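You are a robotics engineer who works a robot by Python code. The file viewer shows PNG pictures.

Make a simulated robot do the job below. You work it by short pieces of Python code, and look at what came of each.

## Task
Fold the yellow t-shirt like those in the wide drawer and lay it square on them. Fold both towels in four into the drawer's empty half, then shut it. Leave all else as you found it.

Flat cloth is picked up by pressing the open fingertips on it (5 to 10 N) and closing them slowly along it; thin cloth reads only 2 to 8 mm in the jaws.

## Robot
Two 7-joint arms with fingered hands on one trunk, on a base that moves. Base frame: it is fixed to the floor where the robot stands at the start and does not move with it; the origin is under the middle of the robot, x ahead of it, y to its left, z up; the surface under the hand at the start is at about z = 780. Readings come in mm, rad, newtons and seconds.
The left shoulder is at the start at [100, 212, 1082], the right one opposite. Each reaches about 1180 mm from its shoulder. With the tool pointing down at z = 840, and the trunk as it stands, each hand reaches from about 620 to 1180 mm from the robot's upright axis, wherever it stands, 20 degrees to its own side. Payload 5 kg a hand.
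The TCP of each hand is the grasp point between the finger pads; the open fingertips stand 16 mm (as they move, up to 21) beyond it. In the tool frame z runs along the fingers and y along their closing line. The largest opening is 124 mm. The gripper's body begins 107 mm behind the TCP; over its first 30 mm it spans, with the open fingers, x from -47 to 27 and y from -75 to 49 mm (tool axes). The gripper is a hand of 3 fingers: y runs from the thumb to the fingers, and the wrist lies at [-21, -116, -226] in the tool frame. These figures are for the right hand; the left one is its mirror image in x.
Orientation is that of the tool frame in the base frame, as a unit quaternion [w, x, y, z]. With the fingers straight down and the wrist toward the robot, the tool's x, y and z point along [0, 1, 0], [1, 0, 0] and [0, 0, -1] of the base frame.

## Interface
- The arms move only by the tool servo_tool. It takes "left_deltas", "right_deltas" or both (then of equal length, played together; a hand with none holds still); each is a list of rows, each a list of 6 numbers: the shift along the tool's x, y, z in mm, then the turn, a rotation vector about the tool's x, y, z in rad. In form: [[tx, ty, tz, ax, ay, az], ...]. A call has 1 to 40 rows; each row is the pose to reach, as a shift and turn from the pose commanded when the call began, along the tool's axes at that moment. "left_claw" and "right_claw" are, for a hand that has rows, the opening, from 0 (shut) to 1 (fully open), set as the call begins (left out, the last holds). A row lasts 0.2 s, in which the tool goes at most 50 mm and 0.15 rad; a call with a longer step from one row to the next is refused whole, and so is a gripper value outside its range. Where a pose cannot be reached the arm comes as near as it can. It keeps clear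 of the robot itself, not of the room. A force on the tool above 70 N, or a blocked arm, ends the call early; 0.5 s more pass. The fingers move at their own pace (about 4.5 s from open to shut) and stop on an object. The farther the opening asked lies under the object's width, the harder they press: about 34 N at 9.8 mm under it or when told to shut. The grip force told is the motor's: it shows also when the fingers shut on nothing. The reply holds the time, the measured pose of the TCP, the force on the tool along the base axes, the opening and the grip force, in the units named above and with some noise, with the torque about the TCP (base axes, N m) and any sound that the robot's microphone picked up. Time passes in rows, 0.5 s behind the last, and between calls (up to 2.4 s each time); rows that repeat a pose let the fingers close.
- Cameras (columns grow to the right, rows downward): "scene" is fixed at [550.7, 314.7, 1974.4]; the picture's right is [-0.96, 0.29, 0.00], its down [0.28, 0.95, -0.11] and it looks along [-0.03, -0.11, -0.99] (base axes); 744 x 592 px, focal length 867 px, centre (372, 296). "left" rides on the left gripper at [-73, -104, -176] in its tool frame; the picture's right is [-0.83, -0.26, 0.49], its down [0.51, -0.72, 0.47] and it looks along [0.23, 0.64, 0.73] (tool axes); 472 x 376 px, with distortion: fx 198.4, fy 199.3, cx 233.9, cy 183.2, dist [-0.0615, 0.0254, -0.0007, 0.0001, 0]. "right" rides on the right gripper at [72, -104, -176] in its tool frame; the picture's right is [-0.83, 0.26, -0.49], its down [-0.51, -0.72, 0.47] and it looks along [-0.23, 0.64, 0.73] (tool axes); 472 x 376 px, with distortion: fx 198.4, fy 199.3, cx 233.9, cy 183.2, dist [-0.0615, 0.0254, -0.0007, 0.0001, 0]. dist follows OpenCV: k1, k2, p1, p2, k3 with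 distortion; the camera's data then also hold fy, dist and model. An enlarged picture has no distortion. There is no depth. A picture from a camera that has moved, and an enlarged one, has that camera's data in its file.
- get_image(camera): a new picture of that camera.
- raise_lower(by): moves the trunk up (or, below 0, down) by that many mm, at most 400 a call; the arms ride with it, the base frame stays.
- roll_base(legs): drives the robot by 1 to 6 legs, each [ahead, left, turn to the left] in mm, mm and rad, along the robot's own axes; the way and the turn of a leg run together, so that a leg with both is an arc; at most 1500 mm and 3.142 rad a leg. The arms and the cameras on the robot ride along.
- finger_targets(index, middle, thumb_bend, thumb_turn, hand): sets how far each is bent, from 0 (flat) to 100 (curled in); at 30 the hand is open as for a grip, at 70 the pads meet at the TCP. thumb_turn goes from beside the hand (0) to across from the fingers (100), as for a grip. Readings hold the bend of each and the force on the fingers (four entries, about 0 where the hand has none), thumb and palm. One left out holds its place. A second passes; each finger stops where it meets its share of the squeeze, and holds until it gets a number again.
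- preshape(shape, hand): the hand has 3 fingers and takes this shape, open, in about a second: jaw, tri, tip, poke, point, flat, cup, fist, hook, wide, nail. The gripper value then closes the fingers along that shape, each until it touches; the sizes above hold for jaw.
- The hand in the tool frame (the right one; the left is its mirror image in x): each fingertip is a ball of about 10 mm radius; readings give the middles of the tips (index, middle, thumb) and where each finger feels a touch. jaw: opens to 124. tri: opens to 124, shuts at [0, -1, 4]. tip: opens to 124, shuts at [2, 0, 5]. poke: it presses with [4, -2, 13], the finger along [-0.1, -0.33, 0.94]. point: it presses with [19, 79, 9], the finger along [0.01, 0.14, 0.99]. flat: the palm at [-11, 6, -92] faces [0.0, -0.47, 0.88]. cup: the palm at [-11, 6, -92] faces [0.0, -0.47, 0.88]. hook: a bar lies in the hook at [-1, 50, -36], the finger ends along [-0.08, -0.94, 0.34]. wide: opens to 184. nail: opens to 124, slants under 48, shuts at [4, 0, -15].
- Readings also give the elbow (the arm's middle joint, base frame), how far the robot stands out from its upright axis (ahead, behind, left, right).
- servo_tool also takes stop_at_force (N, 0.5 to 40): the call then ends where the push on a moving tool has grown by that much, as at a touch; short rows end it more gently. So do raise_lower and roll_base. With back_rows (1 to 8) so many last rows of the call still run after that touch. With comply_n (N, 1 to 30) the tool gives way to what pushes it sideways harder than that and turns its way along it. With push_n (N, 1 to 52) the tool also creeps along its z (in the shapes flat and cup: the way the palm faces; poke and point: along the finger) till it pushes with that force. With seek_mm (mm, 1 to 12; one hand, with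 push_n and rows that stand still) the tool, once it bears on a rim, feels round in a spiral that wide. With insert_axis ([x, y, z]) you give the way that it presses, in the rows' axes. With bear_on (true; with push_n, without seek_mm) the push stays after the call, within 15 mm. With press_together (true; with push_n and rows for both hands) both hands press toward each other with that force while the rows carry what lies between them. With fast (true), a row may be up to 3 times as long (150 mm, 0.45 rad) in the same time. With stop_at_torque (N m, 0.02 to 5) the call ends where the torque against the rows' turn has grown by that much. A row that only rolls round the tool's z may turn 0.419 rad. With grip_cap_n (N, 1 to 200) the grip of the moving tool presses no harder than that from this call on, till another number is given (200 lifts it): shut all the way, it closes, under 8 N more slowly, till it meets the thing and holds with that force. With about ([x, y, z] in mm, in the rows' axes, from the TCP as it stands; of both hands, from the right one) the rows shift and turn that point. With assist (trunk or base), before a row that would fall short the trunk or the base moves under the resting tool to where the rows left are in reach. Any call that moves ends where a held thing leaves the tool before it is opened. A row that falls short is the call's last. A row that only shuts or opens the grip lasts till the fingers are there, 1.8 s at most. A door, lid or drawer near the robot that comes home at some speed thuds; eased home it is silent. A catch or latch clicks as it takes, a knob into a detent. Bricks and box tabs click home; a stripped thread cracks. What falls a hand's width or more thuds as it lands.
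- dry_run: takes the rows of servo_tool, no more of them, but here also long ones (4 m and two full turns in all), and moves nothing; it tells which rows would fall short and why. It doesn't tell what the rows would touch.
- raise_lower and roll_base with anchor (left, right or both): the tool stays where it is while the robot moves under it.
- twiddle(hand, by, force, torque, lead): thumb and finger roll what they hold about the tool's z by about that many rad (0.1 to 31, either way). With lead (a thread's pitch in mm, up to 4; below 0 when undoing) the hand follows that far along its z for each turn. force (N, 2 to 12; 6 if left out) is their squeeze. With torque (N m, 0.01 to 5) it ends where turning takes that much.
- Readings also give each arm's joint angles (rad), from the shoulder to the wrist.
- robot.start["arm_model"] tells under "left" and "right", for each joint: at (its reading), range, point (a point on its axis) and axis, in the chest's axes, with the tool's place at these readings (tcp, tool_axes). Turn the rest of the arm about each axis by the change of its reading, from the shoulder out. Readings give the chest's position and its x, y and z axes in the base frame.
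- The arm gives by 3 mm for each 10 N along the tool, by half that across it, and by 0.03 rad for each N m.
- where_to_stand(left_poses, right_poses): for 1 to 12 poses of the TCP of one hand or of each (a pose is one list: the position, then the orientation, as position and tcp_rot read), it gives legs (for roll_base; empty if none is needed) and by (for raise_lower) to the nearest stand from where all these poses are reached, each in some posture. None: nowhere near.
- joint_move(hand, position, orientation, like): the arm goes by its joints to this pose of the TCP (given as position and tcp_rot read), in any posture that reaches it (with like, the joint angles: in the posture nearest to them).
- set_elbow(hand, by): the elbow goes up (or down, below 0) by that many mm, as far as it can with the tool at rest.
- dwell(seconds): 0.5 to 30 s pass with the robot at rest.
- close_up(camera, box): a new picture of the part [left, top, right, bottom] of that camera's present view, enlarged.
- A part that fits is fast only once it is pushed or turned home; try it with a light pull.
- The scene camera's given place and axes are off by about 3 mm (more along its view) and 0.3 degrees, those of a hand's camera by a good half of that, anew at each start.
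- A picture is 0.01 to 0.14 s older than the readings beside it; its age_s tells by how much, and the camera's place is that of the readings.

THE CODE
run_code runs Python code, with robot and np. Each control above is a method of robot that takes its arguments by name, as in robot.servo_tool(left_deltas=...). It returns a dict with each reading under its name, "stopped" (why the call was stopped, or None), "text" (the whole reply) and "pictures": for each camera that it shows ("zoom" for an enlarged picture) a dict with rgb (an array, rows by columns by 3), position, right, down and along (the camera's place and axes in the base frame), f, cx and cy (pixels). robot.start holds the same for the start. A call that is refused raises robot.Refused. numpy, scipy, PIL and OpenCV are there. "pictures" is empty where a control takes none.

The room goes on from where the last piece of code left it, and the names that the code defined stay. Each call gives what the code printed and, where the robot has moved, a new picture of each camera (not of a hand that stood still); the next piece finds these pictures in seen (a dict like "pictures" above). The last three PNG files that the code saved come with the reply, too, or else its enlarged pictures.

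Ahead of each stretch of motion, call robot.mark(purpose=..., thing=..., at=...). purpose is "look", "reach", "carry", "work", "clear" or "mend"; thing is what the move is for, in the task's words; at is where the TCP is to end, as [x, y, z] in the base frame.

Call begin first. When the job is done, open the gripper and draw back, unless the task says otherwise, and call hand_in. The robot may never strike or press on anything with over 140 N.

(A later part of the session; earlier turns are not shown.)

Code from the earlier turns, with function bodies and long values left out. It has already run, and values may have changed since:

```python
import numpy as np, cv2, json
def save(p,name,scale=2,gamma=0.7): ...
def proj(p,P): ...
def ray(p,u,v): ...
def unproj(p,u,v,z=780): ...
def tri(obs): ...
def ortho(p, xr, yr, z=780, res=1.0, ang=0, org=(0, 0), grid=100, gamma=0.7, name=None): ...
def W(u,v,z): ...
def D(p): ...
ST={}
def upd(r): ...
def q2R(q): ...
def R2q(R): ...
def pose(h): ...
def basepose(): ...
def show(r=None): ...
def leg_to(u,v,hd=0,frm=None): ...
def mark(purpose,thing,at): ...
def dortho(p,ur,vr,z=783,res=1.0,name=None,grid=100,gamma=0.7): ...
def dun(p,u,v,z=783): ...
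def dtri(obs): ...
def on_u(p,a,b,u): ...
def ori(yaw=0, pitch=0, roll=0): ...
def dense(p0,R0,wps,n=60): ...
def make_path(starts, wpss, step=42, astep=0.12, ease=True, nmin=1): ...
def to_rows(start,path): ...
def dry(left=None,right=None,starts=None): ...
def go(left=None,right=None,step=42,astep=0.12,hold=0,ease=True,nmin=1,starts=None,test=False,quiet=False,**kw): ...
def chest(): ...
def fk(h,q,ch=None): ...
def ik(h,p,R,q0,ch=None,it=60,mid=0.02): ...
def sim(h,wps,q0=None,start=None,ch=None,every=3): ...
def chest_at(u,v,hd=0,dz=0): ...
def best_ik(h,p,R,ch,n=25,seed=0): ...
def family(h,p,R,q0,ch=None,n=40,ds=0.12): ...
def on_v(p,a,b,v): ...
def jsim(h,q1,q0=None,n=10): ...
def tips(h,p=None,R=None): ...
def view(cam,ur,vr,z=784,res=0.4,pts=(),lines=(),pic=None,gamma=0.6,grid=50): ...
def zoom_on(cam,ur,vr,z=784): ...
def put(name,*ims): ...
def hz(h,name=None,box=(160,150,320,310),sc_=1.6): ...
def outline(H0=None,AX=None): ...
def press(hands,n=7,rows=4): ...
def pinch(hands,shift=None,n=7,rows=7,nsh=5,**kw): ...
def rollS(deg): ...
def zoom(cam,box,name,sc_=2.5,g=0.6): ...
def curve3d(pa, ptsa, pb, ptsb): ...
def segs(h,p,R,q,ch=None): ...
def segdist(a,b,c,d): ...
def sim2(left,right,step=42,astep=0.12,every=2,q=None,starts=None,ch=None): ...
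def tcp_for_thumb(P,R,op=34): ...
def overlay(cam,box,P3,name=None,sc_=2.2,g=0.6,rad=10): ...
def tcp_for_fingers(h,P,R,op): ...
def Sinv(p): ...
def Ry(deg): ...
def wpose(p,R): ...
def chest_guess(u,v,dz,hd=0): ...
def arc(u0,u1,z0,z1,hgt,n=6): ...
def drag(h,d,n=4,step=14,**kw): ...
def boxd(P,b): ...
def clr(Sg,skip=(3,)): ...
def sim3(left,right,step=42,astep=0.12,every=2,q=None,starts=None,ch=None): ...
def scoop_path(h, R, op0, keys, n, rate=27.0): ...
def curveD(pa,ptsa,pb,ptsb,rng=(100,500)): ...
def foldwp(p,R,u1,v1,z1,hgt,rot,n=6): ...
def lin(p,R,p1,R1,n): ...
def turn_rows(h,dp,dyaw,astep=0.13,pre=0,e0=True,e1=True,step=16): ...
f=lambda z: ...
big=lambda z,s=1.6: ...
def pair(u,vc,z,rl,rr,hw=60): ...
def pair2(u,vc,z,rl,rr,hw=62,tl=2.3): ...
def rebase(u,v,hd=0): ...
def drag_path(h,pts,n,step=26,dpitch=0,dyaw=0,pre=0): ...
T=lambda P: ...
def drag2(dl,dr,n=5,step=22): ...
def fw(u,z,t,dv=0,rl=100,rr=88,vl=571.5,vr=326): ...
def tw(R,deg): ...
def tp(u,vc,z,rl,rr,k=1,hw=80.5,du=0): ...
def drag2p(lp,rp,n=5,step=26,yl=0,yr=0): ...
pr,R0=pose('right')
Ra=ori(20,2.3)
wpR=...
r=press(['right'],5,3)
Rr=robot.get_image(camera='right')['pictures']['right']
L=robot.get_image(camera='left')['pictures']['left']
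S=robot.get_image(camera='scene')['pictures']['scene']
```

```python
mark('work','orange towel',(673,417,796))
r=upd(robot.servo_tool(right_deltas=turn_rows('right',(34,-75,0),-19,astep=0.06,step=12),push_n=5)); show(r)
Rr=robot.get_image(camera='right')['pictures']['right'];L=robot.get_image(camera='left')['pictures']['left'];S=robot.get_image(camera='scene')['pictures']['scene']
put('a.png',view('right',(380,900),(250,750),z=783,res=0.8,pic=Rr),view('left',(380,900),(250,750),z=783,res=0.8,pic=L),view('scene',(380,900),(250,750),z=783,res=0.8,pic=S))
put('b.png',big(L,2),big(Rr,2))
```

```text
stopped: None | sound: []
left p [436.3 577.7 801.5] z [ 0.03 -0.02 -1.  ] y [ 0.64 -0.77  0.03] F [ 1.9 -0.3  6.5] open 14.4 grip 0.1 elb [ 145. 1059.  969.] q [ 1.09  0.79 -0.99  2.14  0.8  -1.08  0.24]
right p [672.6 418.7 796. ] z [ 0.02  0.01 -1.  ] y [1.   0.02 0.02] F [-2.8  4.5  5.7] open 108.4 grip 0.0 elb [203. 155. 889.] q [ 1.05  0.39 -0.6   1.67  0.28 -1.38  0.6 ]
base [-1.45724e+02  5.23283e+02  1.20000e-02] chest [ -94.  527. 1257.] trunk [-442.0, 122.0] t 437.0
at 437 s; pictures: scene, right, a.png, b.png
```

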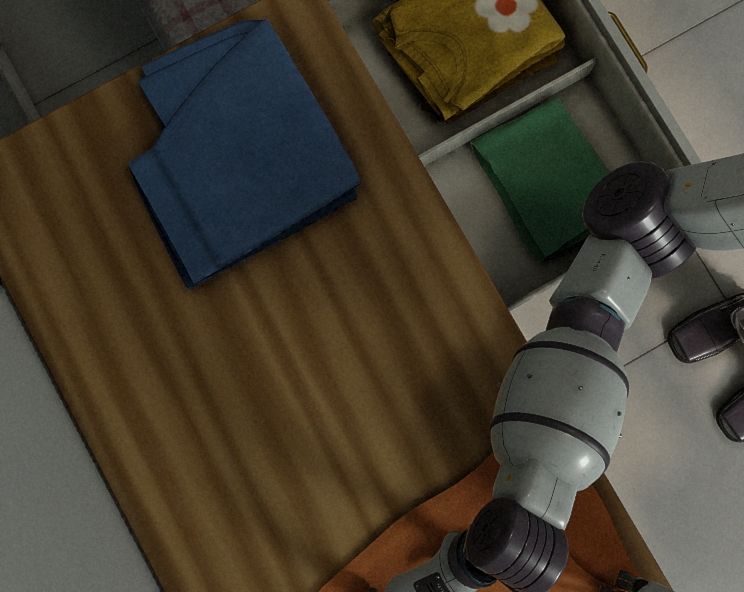

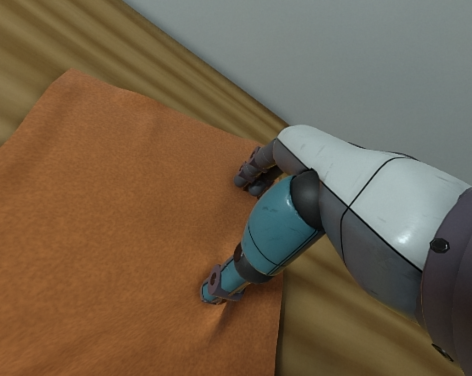

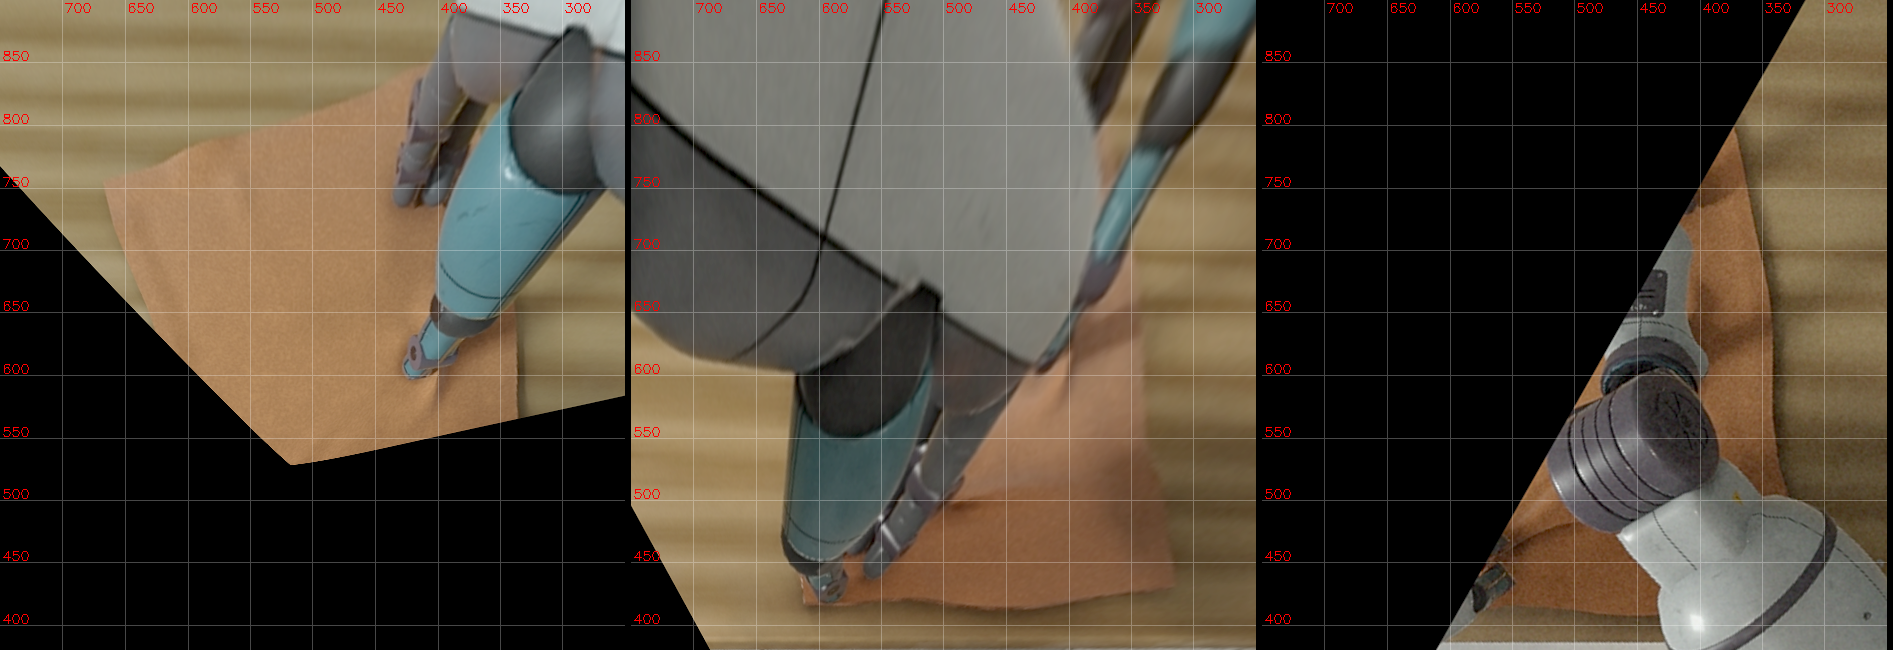

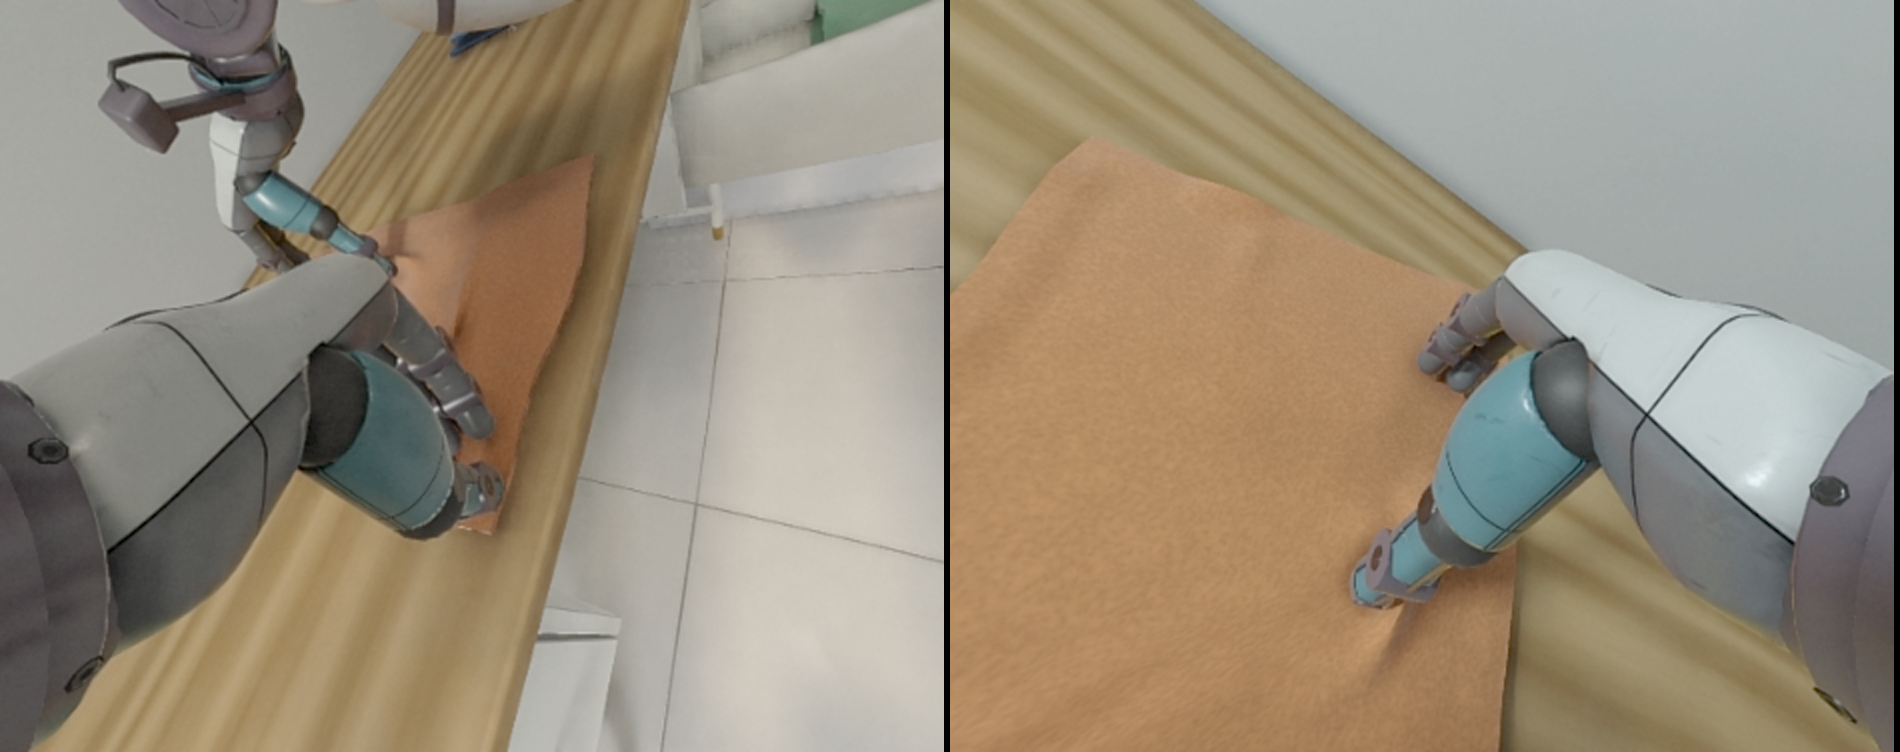

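```python
pl,Rl=pose('left')
Rb=ori(-10,1.5)
wpL=[(pl+np.array([-3,3,28]),Rl),(np.array([500,605,858.]),ori(-40,1.5)),(np.array([700,640,845.]),ori(-14,1.5)),(np.array([738,638,808.]),Rb)]
q=sim3(wpL+[(np.array([770,574,800.]),ori(-28,1.5))],None,step=36,every=1)
go(left=wpL,step=36,test=True)
put('a.png',view('right',(600,900),(450,750),z=783,res=0.4,pts=[(738,638),(720,641),(756,635)]))
```

```text
0 gap 85  | l err0 j4:0.35 elb[ 147 1063  976] clr81(2 top)
1 gap 71  | l err0 j4:0.34 elb[ 156 1065  985] clr106(2 top)
2 gap 56  | l err0 j4:0.40 elb[ 167 1060  990] clr116(2 top)
3 gap 48  | l err0 j4:0.46 elb[ 179 1052  991] clr118(2 top)
4 gap 50  | l err0 j4:0.54 elb[ 191 1042  991] clr117(2 top)
5 gap 61  | l err0 j4:0.61 elb[ 204 1030  992] clr116(2 top)
6 gap 79  | l err0 j4:0.70 elb[ 218 1016  992] clr114(2 top)
7 gap 92  | l err0 j4:0.78 elb[233 999 993] clr111(2 top)
8 gap 78  | l err0 j6:0.81 elb[250 979 994] clr107(2 top)
9 gap 70  | l err0 j6:0.83 elb[262 959 991] clr89(2 top)
10 gap 72  | l err0 j6:0.88 elb[270 942 988] clr67(2 top)
11 gap 76  | l err0 j2:0.86 elb[283 928 995] clr63(2 top)
12 gap 68  | l err0 j2:0.81 elb[ 298  906 1002] clr60(2 top)
13 gap 63  | l err0 j2:0.79 elb[ 304  895 1004] clr60(2 top)
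12 rows: every row is in reach
left fingertips at the last pose, as now bent (base frame): [[591.0, 781.0, 797.0], [592.0, 804.0, 797.0], [557.0, 787.0, 797.0]]
at 437 s; pictures: scene, a.png
```

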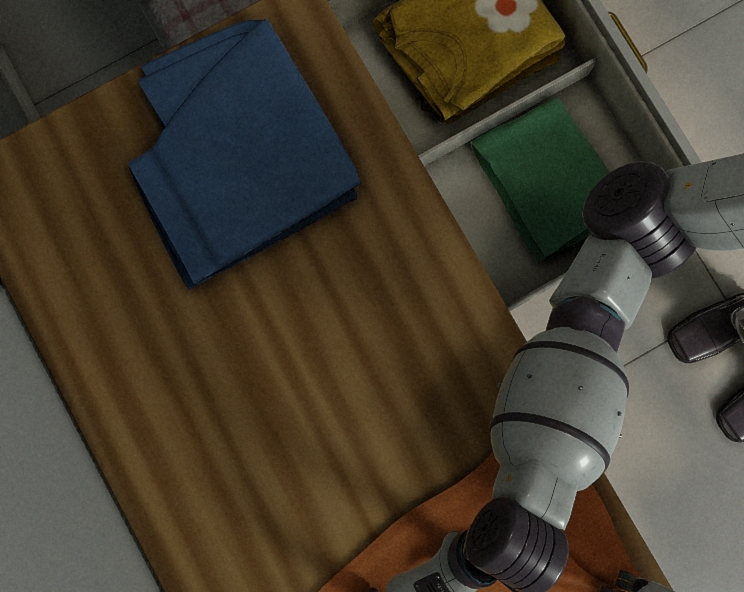

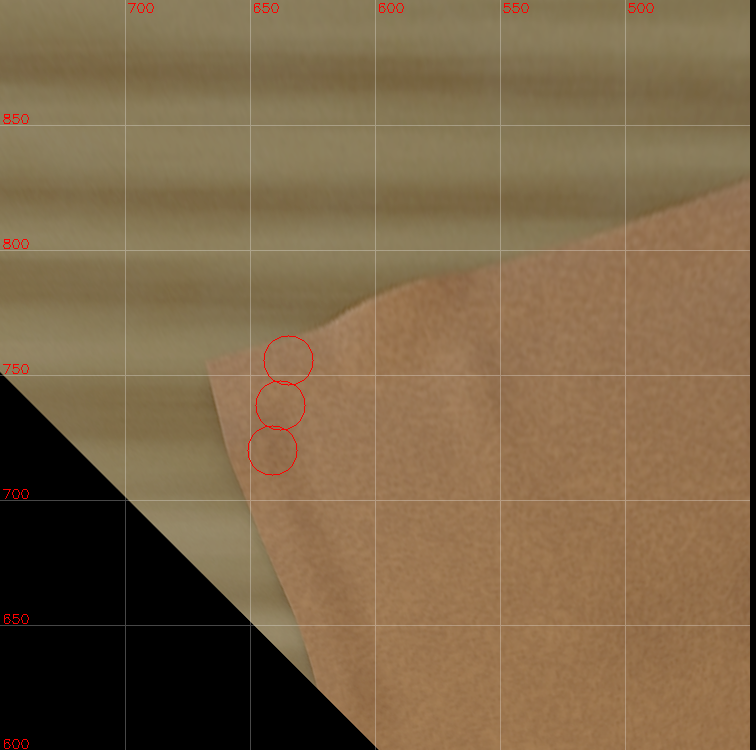

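```python
wpL=[(pl+np.array([-3,3,28]),Rl),(np.array([500,610,858.]),ori(-40,1.5)),(np.array([696,638,845.]),ori(-14,1.5)),(np.array([731,632,806.]),Rb)]
mark('reach','orange towel',(731,632,799))
go(left=wpL,step=36,left_claw=0.15)
Rr=robot.get_image(camera='right')['pictures']['right'];L=robot.get_image(camera='left')['pictures']['left'];S=robot.get_image(camera='scene')['pictures']['scene']
put('a.png',view('right',(330,900),(250,750),z=783,res=0.8,pic=Rr),view('left',(330,900),(250,750),z=783,res=0.8,pic=L),view('scene',(330,900),(250,750),z=783,res=0.8,pic=S))
put('b.png',big(L,2),big(Rr,2))
```

```text
stopped: None | sound: []
left p [730.3 632.9 801. ] z [ 0.02 -0.   -1.  ] y [ 0.98 -0.17  0.02] F [-0.1 -0.1  0.2] open 19.4 grip 0.0 elb [263. 936. 973.] q [ 1.3   0.48 -0.9   1.47  0.56 -1.17  0.57]
right p [674.4 416.1 796.3] z [ 0.03  0.01 -1.  ] y [1.   0.01 0.03] F [ 1.5 -0.6  6. ] open 107.4 grip 0.0 elb [203. 154. 890.] q [ 1.05  0.39 -0.6   1.67  0.28 -1.37  0.6 ]
base [-1.45724e+02  5.23283e+02  1.20000e-02] chest [ -93.  526. 1257.] trunk [-442.0, 122.0] t 439.9
["left joints allow a turn about the tool's z of: [2.094, -1.745]"]
at 440 s; pictures: scene, left, a.png, b.png
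```

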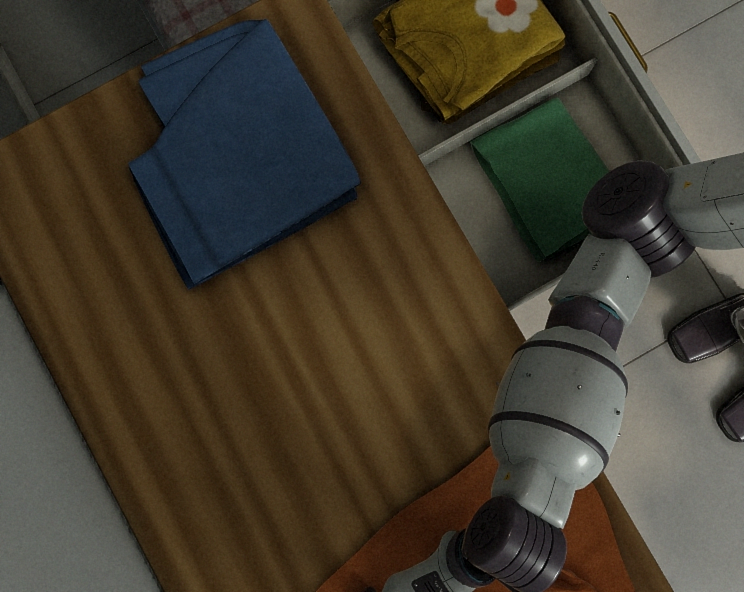

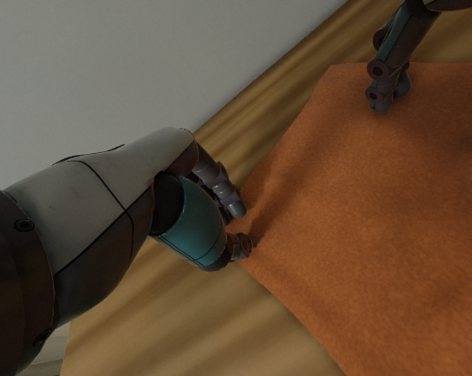

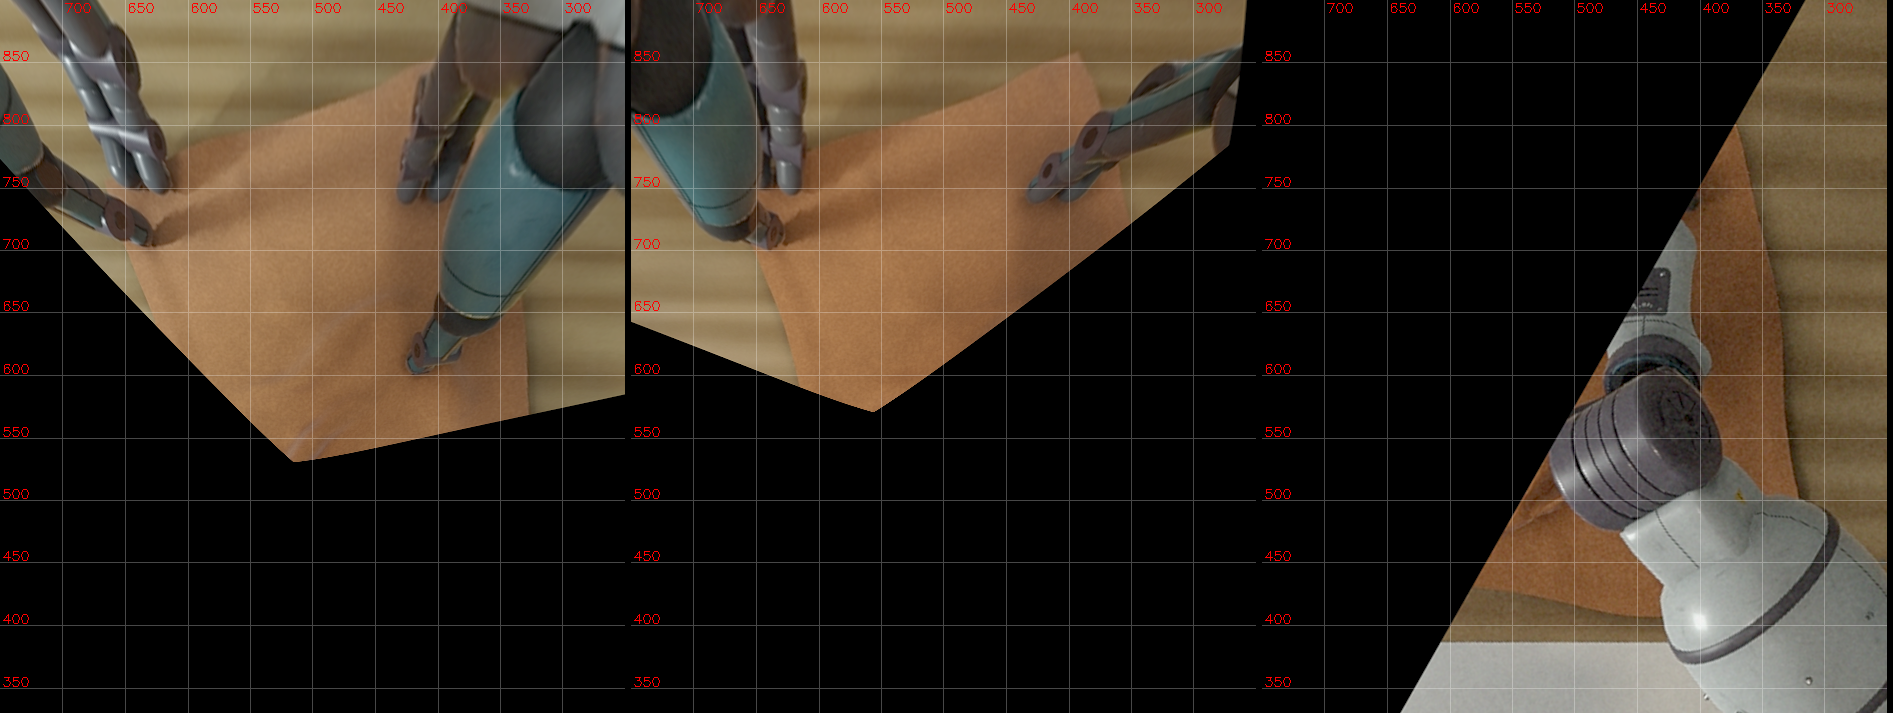

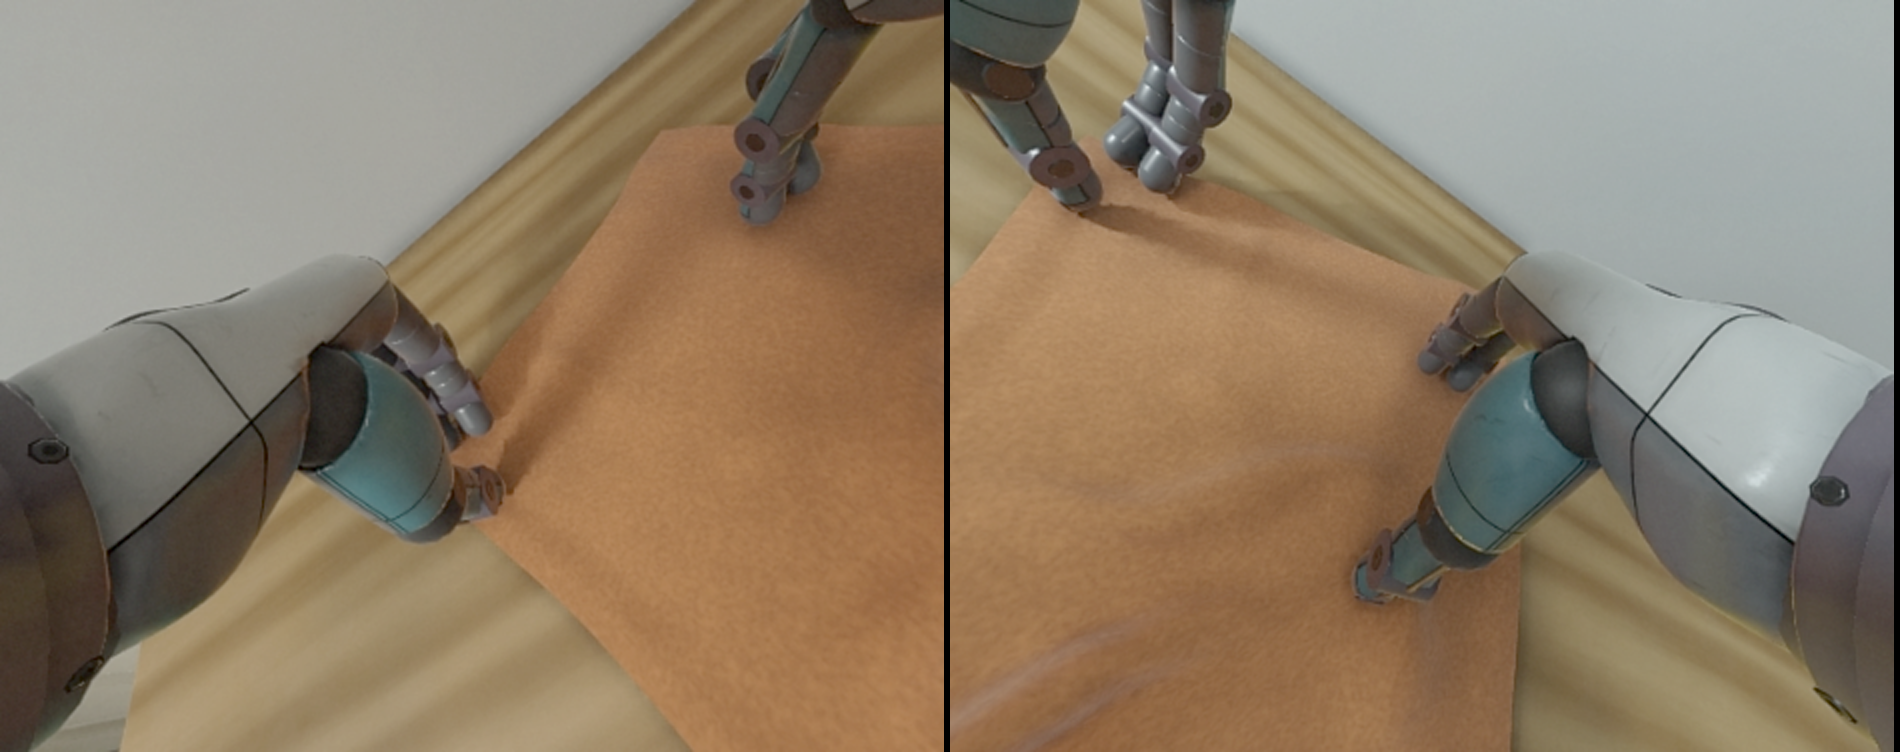

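```python
r=press(['left'],5,3)
mark('work','orange towel',(824,579,799))
r=drag2p([(790,614),(824,579)],[(674,396),(672,372)],n=5,step=16,yl=-18,yr=-5); show(r)
Rr=robot.get_image(camera='right')['pictures']['right'];L=robot.get_image(camera='left')['pictures']['left'];S=robot.get_image(camera='scene')['pictures']['scene']
put('a.png',view('right',(330,900),(250,750),z=783,res=0.8,pic=Rr),view('left',(330,900),(250,750),z=783,res=0.8,pic=L),view('scene',(330,900),(250,750),z=783,res=0.8,pic=S))
put('b.png',big(L,2),big(Rr,2))
```

```text
stopped: None | sound: []
left p [823.6 579.2 798. ] z [ 0.01 -0.01 -1.  ] y [ 0.89 -0.46  0.01] F [-1.4  0.3  3.3] open 19.6 grip 0.0 elb [ 330.  843. 1017.] q [ 1.47  0.27 -0.91  1.    0.84 -0.98  0.03]
right p [672.2 373.  796.8] z [ 0.03  0.01 -1.  ] y [ 1.   -0.07  0.03] F [0.8 2.9 5.4] open 101.7 grip 0.9 elb [189. 136. 888.] q [ 1.02  0.43 -0.56  1.69  0.26 -1.39  0.64]
base [-1.45724e+02  5.23283e+02  1.20000e-02] chest [ -94.  526. 1257.] trunk [-442.0, 122.0] t 443.2
at 443 s; pictures: scene, right, left, a.png, b.png
```

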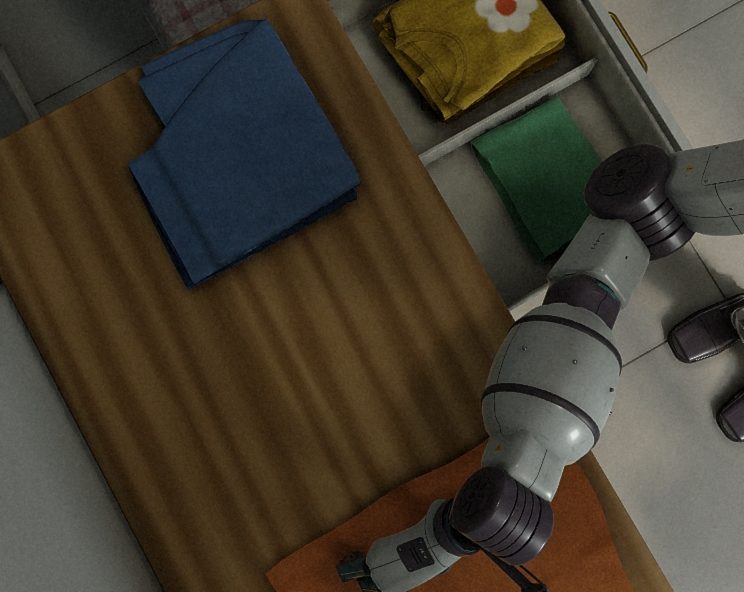

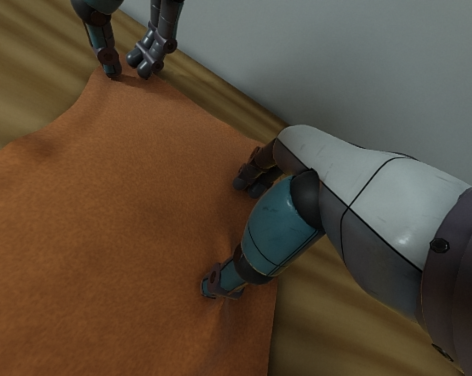

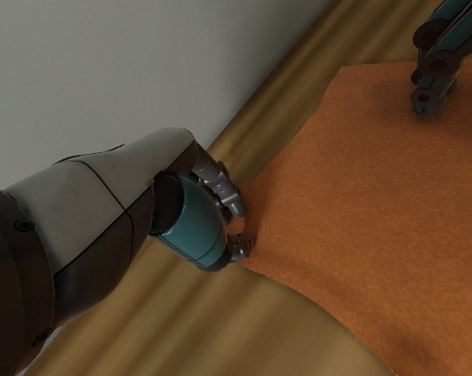

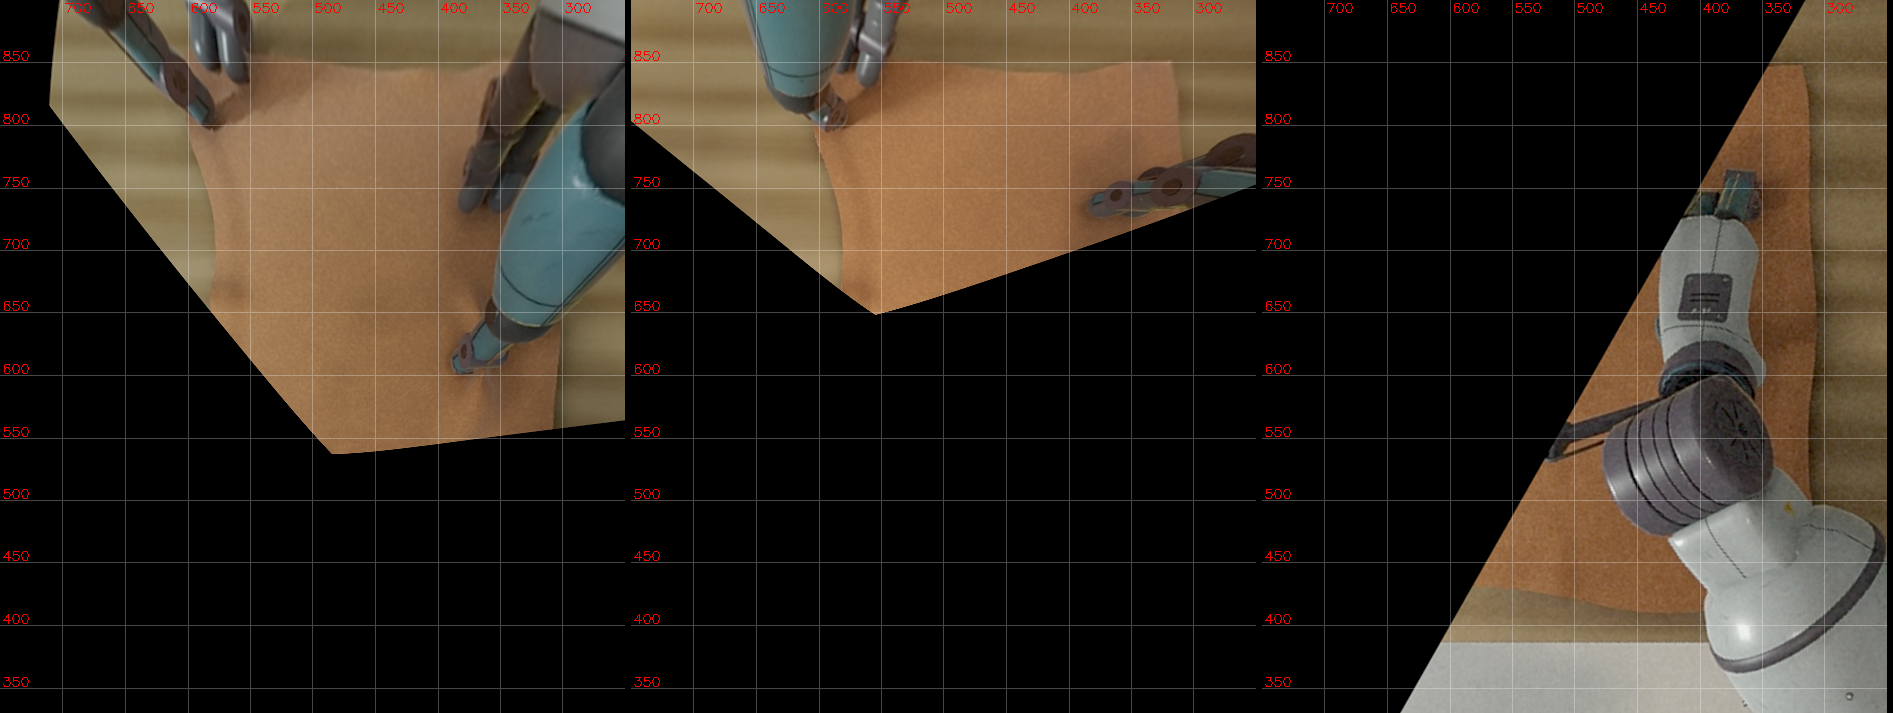

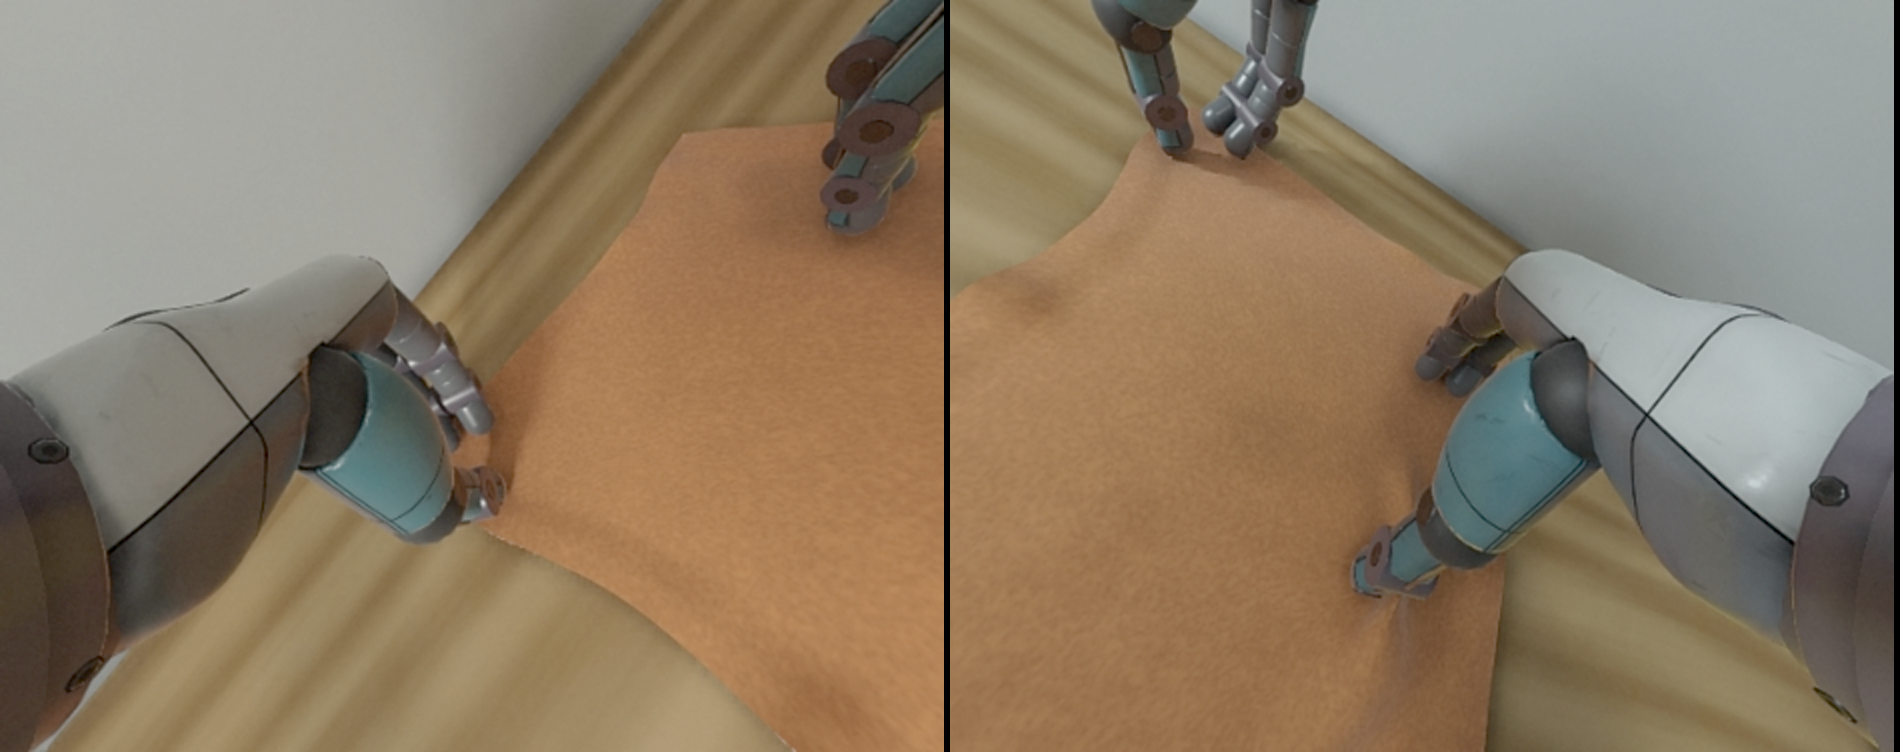

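```python
pl,Rl=pose('left');pr,R0=pose('right')
Rb=ori(-18,2.0);Ra=ori(-5,2.3)
wpL=[(pl+np.array([-3,0,24]),Rl),(np.array([760,572,838.]),ori(-26,2)),(np.array([570,556,832.]),Rb),(np.array([545,552,807.]),Rb)]
wpR=[(pr+np.array([-2,0,22]),R0),(np.array([645,364,830.]),Ra),(np.array([565,346,826.]),Ra),(np.array([550,343,803.]),Ra)]
q=sim3(wpL+[(np.array([460,552,798.]),Rb)],wpR+[(np.array([465,343,796.]),Ra)],step=30,every=2)
go(left=wpL,right=wpR,step=30,test=True)
```

```text
0 gap 127  | l err0 j2:0.68 elb[ 330  849 1022] clr74(2 top) | r err0 j6:0.59 elb[193 133 894] clr72(2 top)
2 gap 104  | l err0 j2:0.77 elb[ 307  890 1006] clr97(2 top) | r err0 j6:0.55 elb[185 116 896] clr90(2 top)
4 gap 81  | l err0 j2:0.85 elb[280 922 987] clr98(2 top) | r err0 j6:0.53 elb[170  99 896] clr90(2 top)
6 gap 63  | l err0 j6:0.79 elb[255 947 972] clr97(2 top) | r err0 j6:0.52 elb[155  83 896] clr90(2 top)
8 gap 54  | l err0 j4:0.67 elb[231 965 959] clr95(2 top) | r err0 j6:0.51 elb[139  67 896] clr88(2 top)
10 gap 53  | l err0 j4:0.56 elb[207 976 943] clr73(2 top) | r err0 j4:0.49 elb[114  52 894] clr69(2 top)
12 gap 55  | l err0 j4:0.44 elb[179 992 932] clr60(2 top) | r err0 j4:0.38 elb[ 80  32 892] clr57(2 top)
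14 gap 53  | l err0 j4:0.36 elb[ 163 1002  928] clr58(2 top) | r err0 j4:0.29 elb[ 54  16 895] clr56(2 top)
12 rows: every row is in reach
left fingertips at the last pose, as now bent (base frame): [[426.0, 651.0, 798.0], [428.0, 675.0, 798.0], [388.0, 663.0, 799.0]]
right fingertips at the last pose, as now bent (base frame): [[516.0, 473.0, 797.0], [521.0, 450.0, 797.0], [397.0, 449.0, 792.0]]
at 443 s; pictures: scene
```

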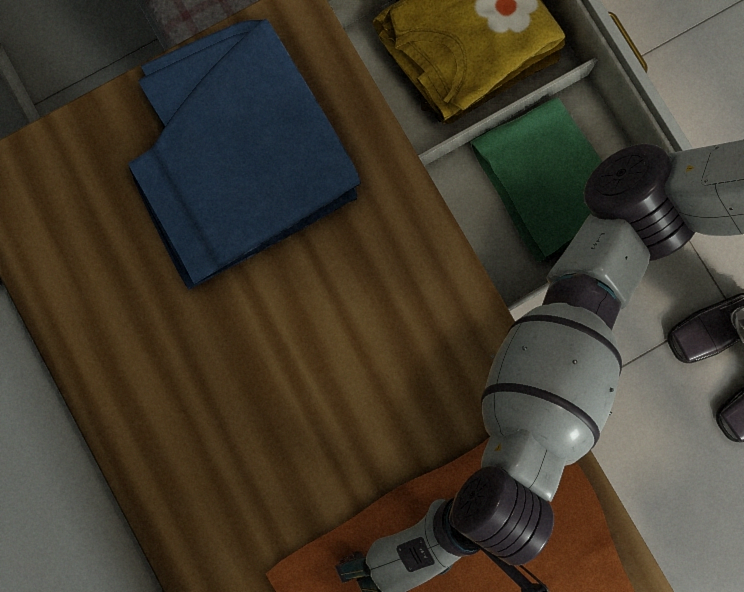

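```python
Rb=ori(-18,1.6);Ra=ori(-5,1.6)
wpL=[(pl+np.array([-3,0,24]),Rl),(np.array([760,572,838.]),ori(-26,2)),(np.array([570,556,832.]),Rb),(np.array([545,552,809.]),Rb)]
wpR=[(pr+np.array([-2,0,22]),R0),(np.array([645,364,830.]),Ra),(np.array([565,346,826.]),Ra),(np.array([552,343,805.]),Ra)]
mark('reach','orange towel',(552,343,797))
go(left=wpL,right=wpR,step=27,left_claw=0.73,right_claw=0.87)
Rr=robot.get_image(camera='right')['pictures']['right'];L=robot.get_image(camera='left')['pictures']['left'];S=robot.get_image(camera='scene')['pictures']['scene']
put('a.png',view('right',(330,900),(250,750),z=783,res=0.8,pic=Rr),view('left',(330,900),(250,750),z=783,res=0.8,pic=L),view('scene',(330,900),(250,750),z=783,res=0.8,pic=S))
put('b.png',big(L,2),big(Rr,2))
```

```text
stopped: None | sound: []
left p [545.8 552.4 804.6] z [ 0.03 -0.01 -1.  ] y [ 0.95 -0.31  0.04] F [-0.2  0.  -0.2] open 91.9 grip 0.0 elb [192. 967. 925.] q [ 1.11  0.55 -0.93  1.96  0.43 -1.33  0.71]
right p [552.6 341.1 801.1] z [ 0.03 -0.01 -1.  ] y [ 1.   -0.08  0.03] F [ 0.3  0.4 -0.2] open 108.9 grip 0.0 elb [100.  74. 871.] q [ 0.81  0.56 -0.5   2.02  0.25 -1.48  0.72]
base [-1.45724e+02  5.23283e+02  1.20000e-02] chest [ -93.  526. 1257.] trunk [-442.0, 122.0] t 446.3
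["left joints allow a turn about the tool's z of: [3.84, -1.047]", "right joints allow a turn about the tool's z of: [1.222, -4.014]"]
at 446 s; pictures: scene, right, left, a.png, b.png
```

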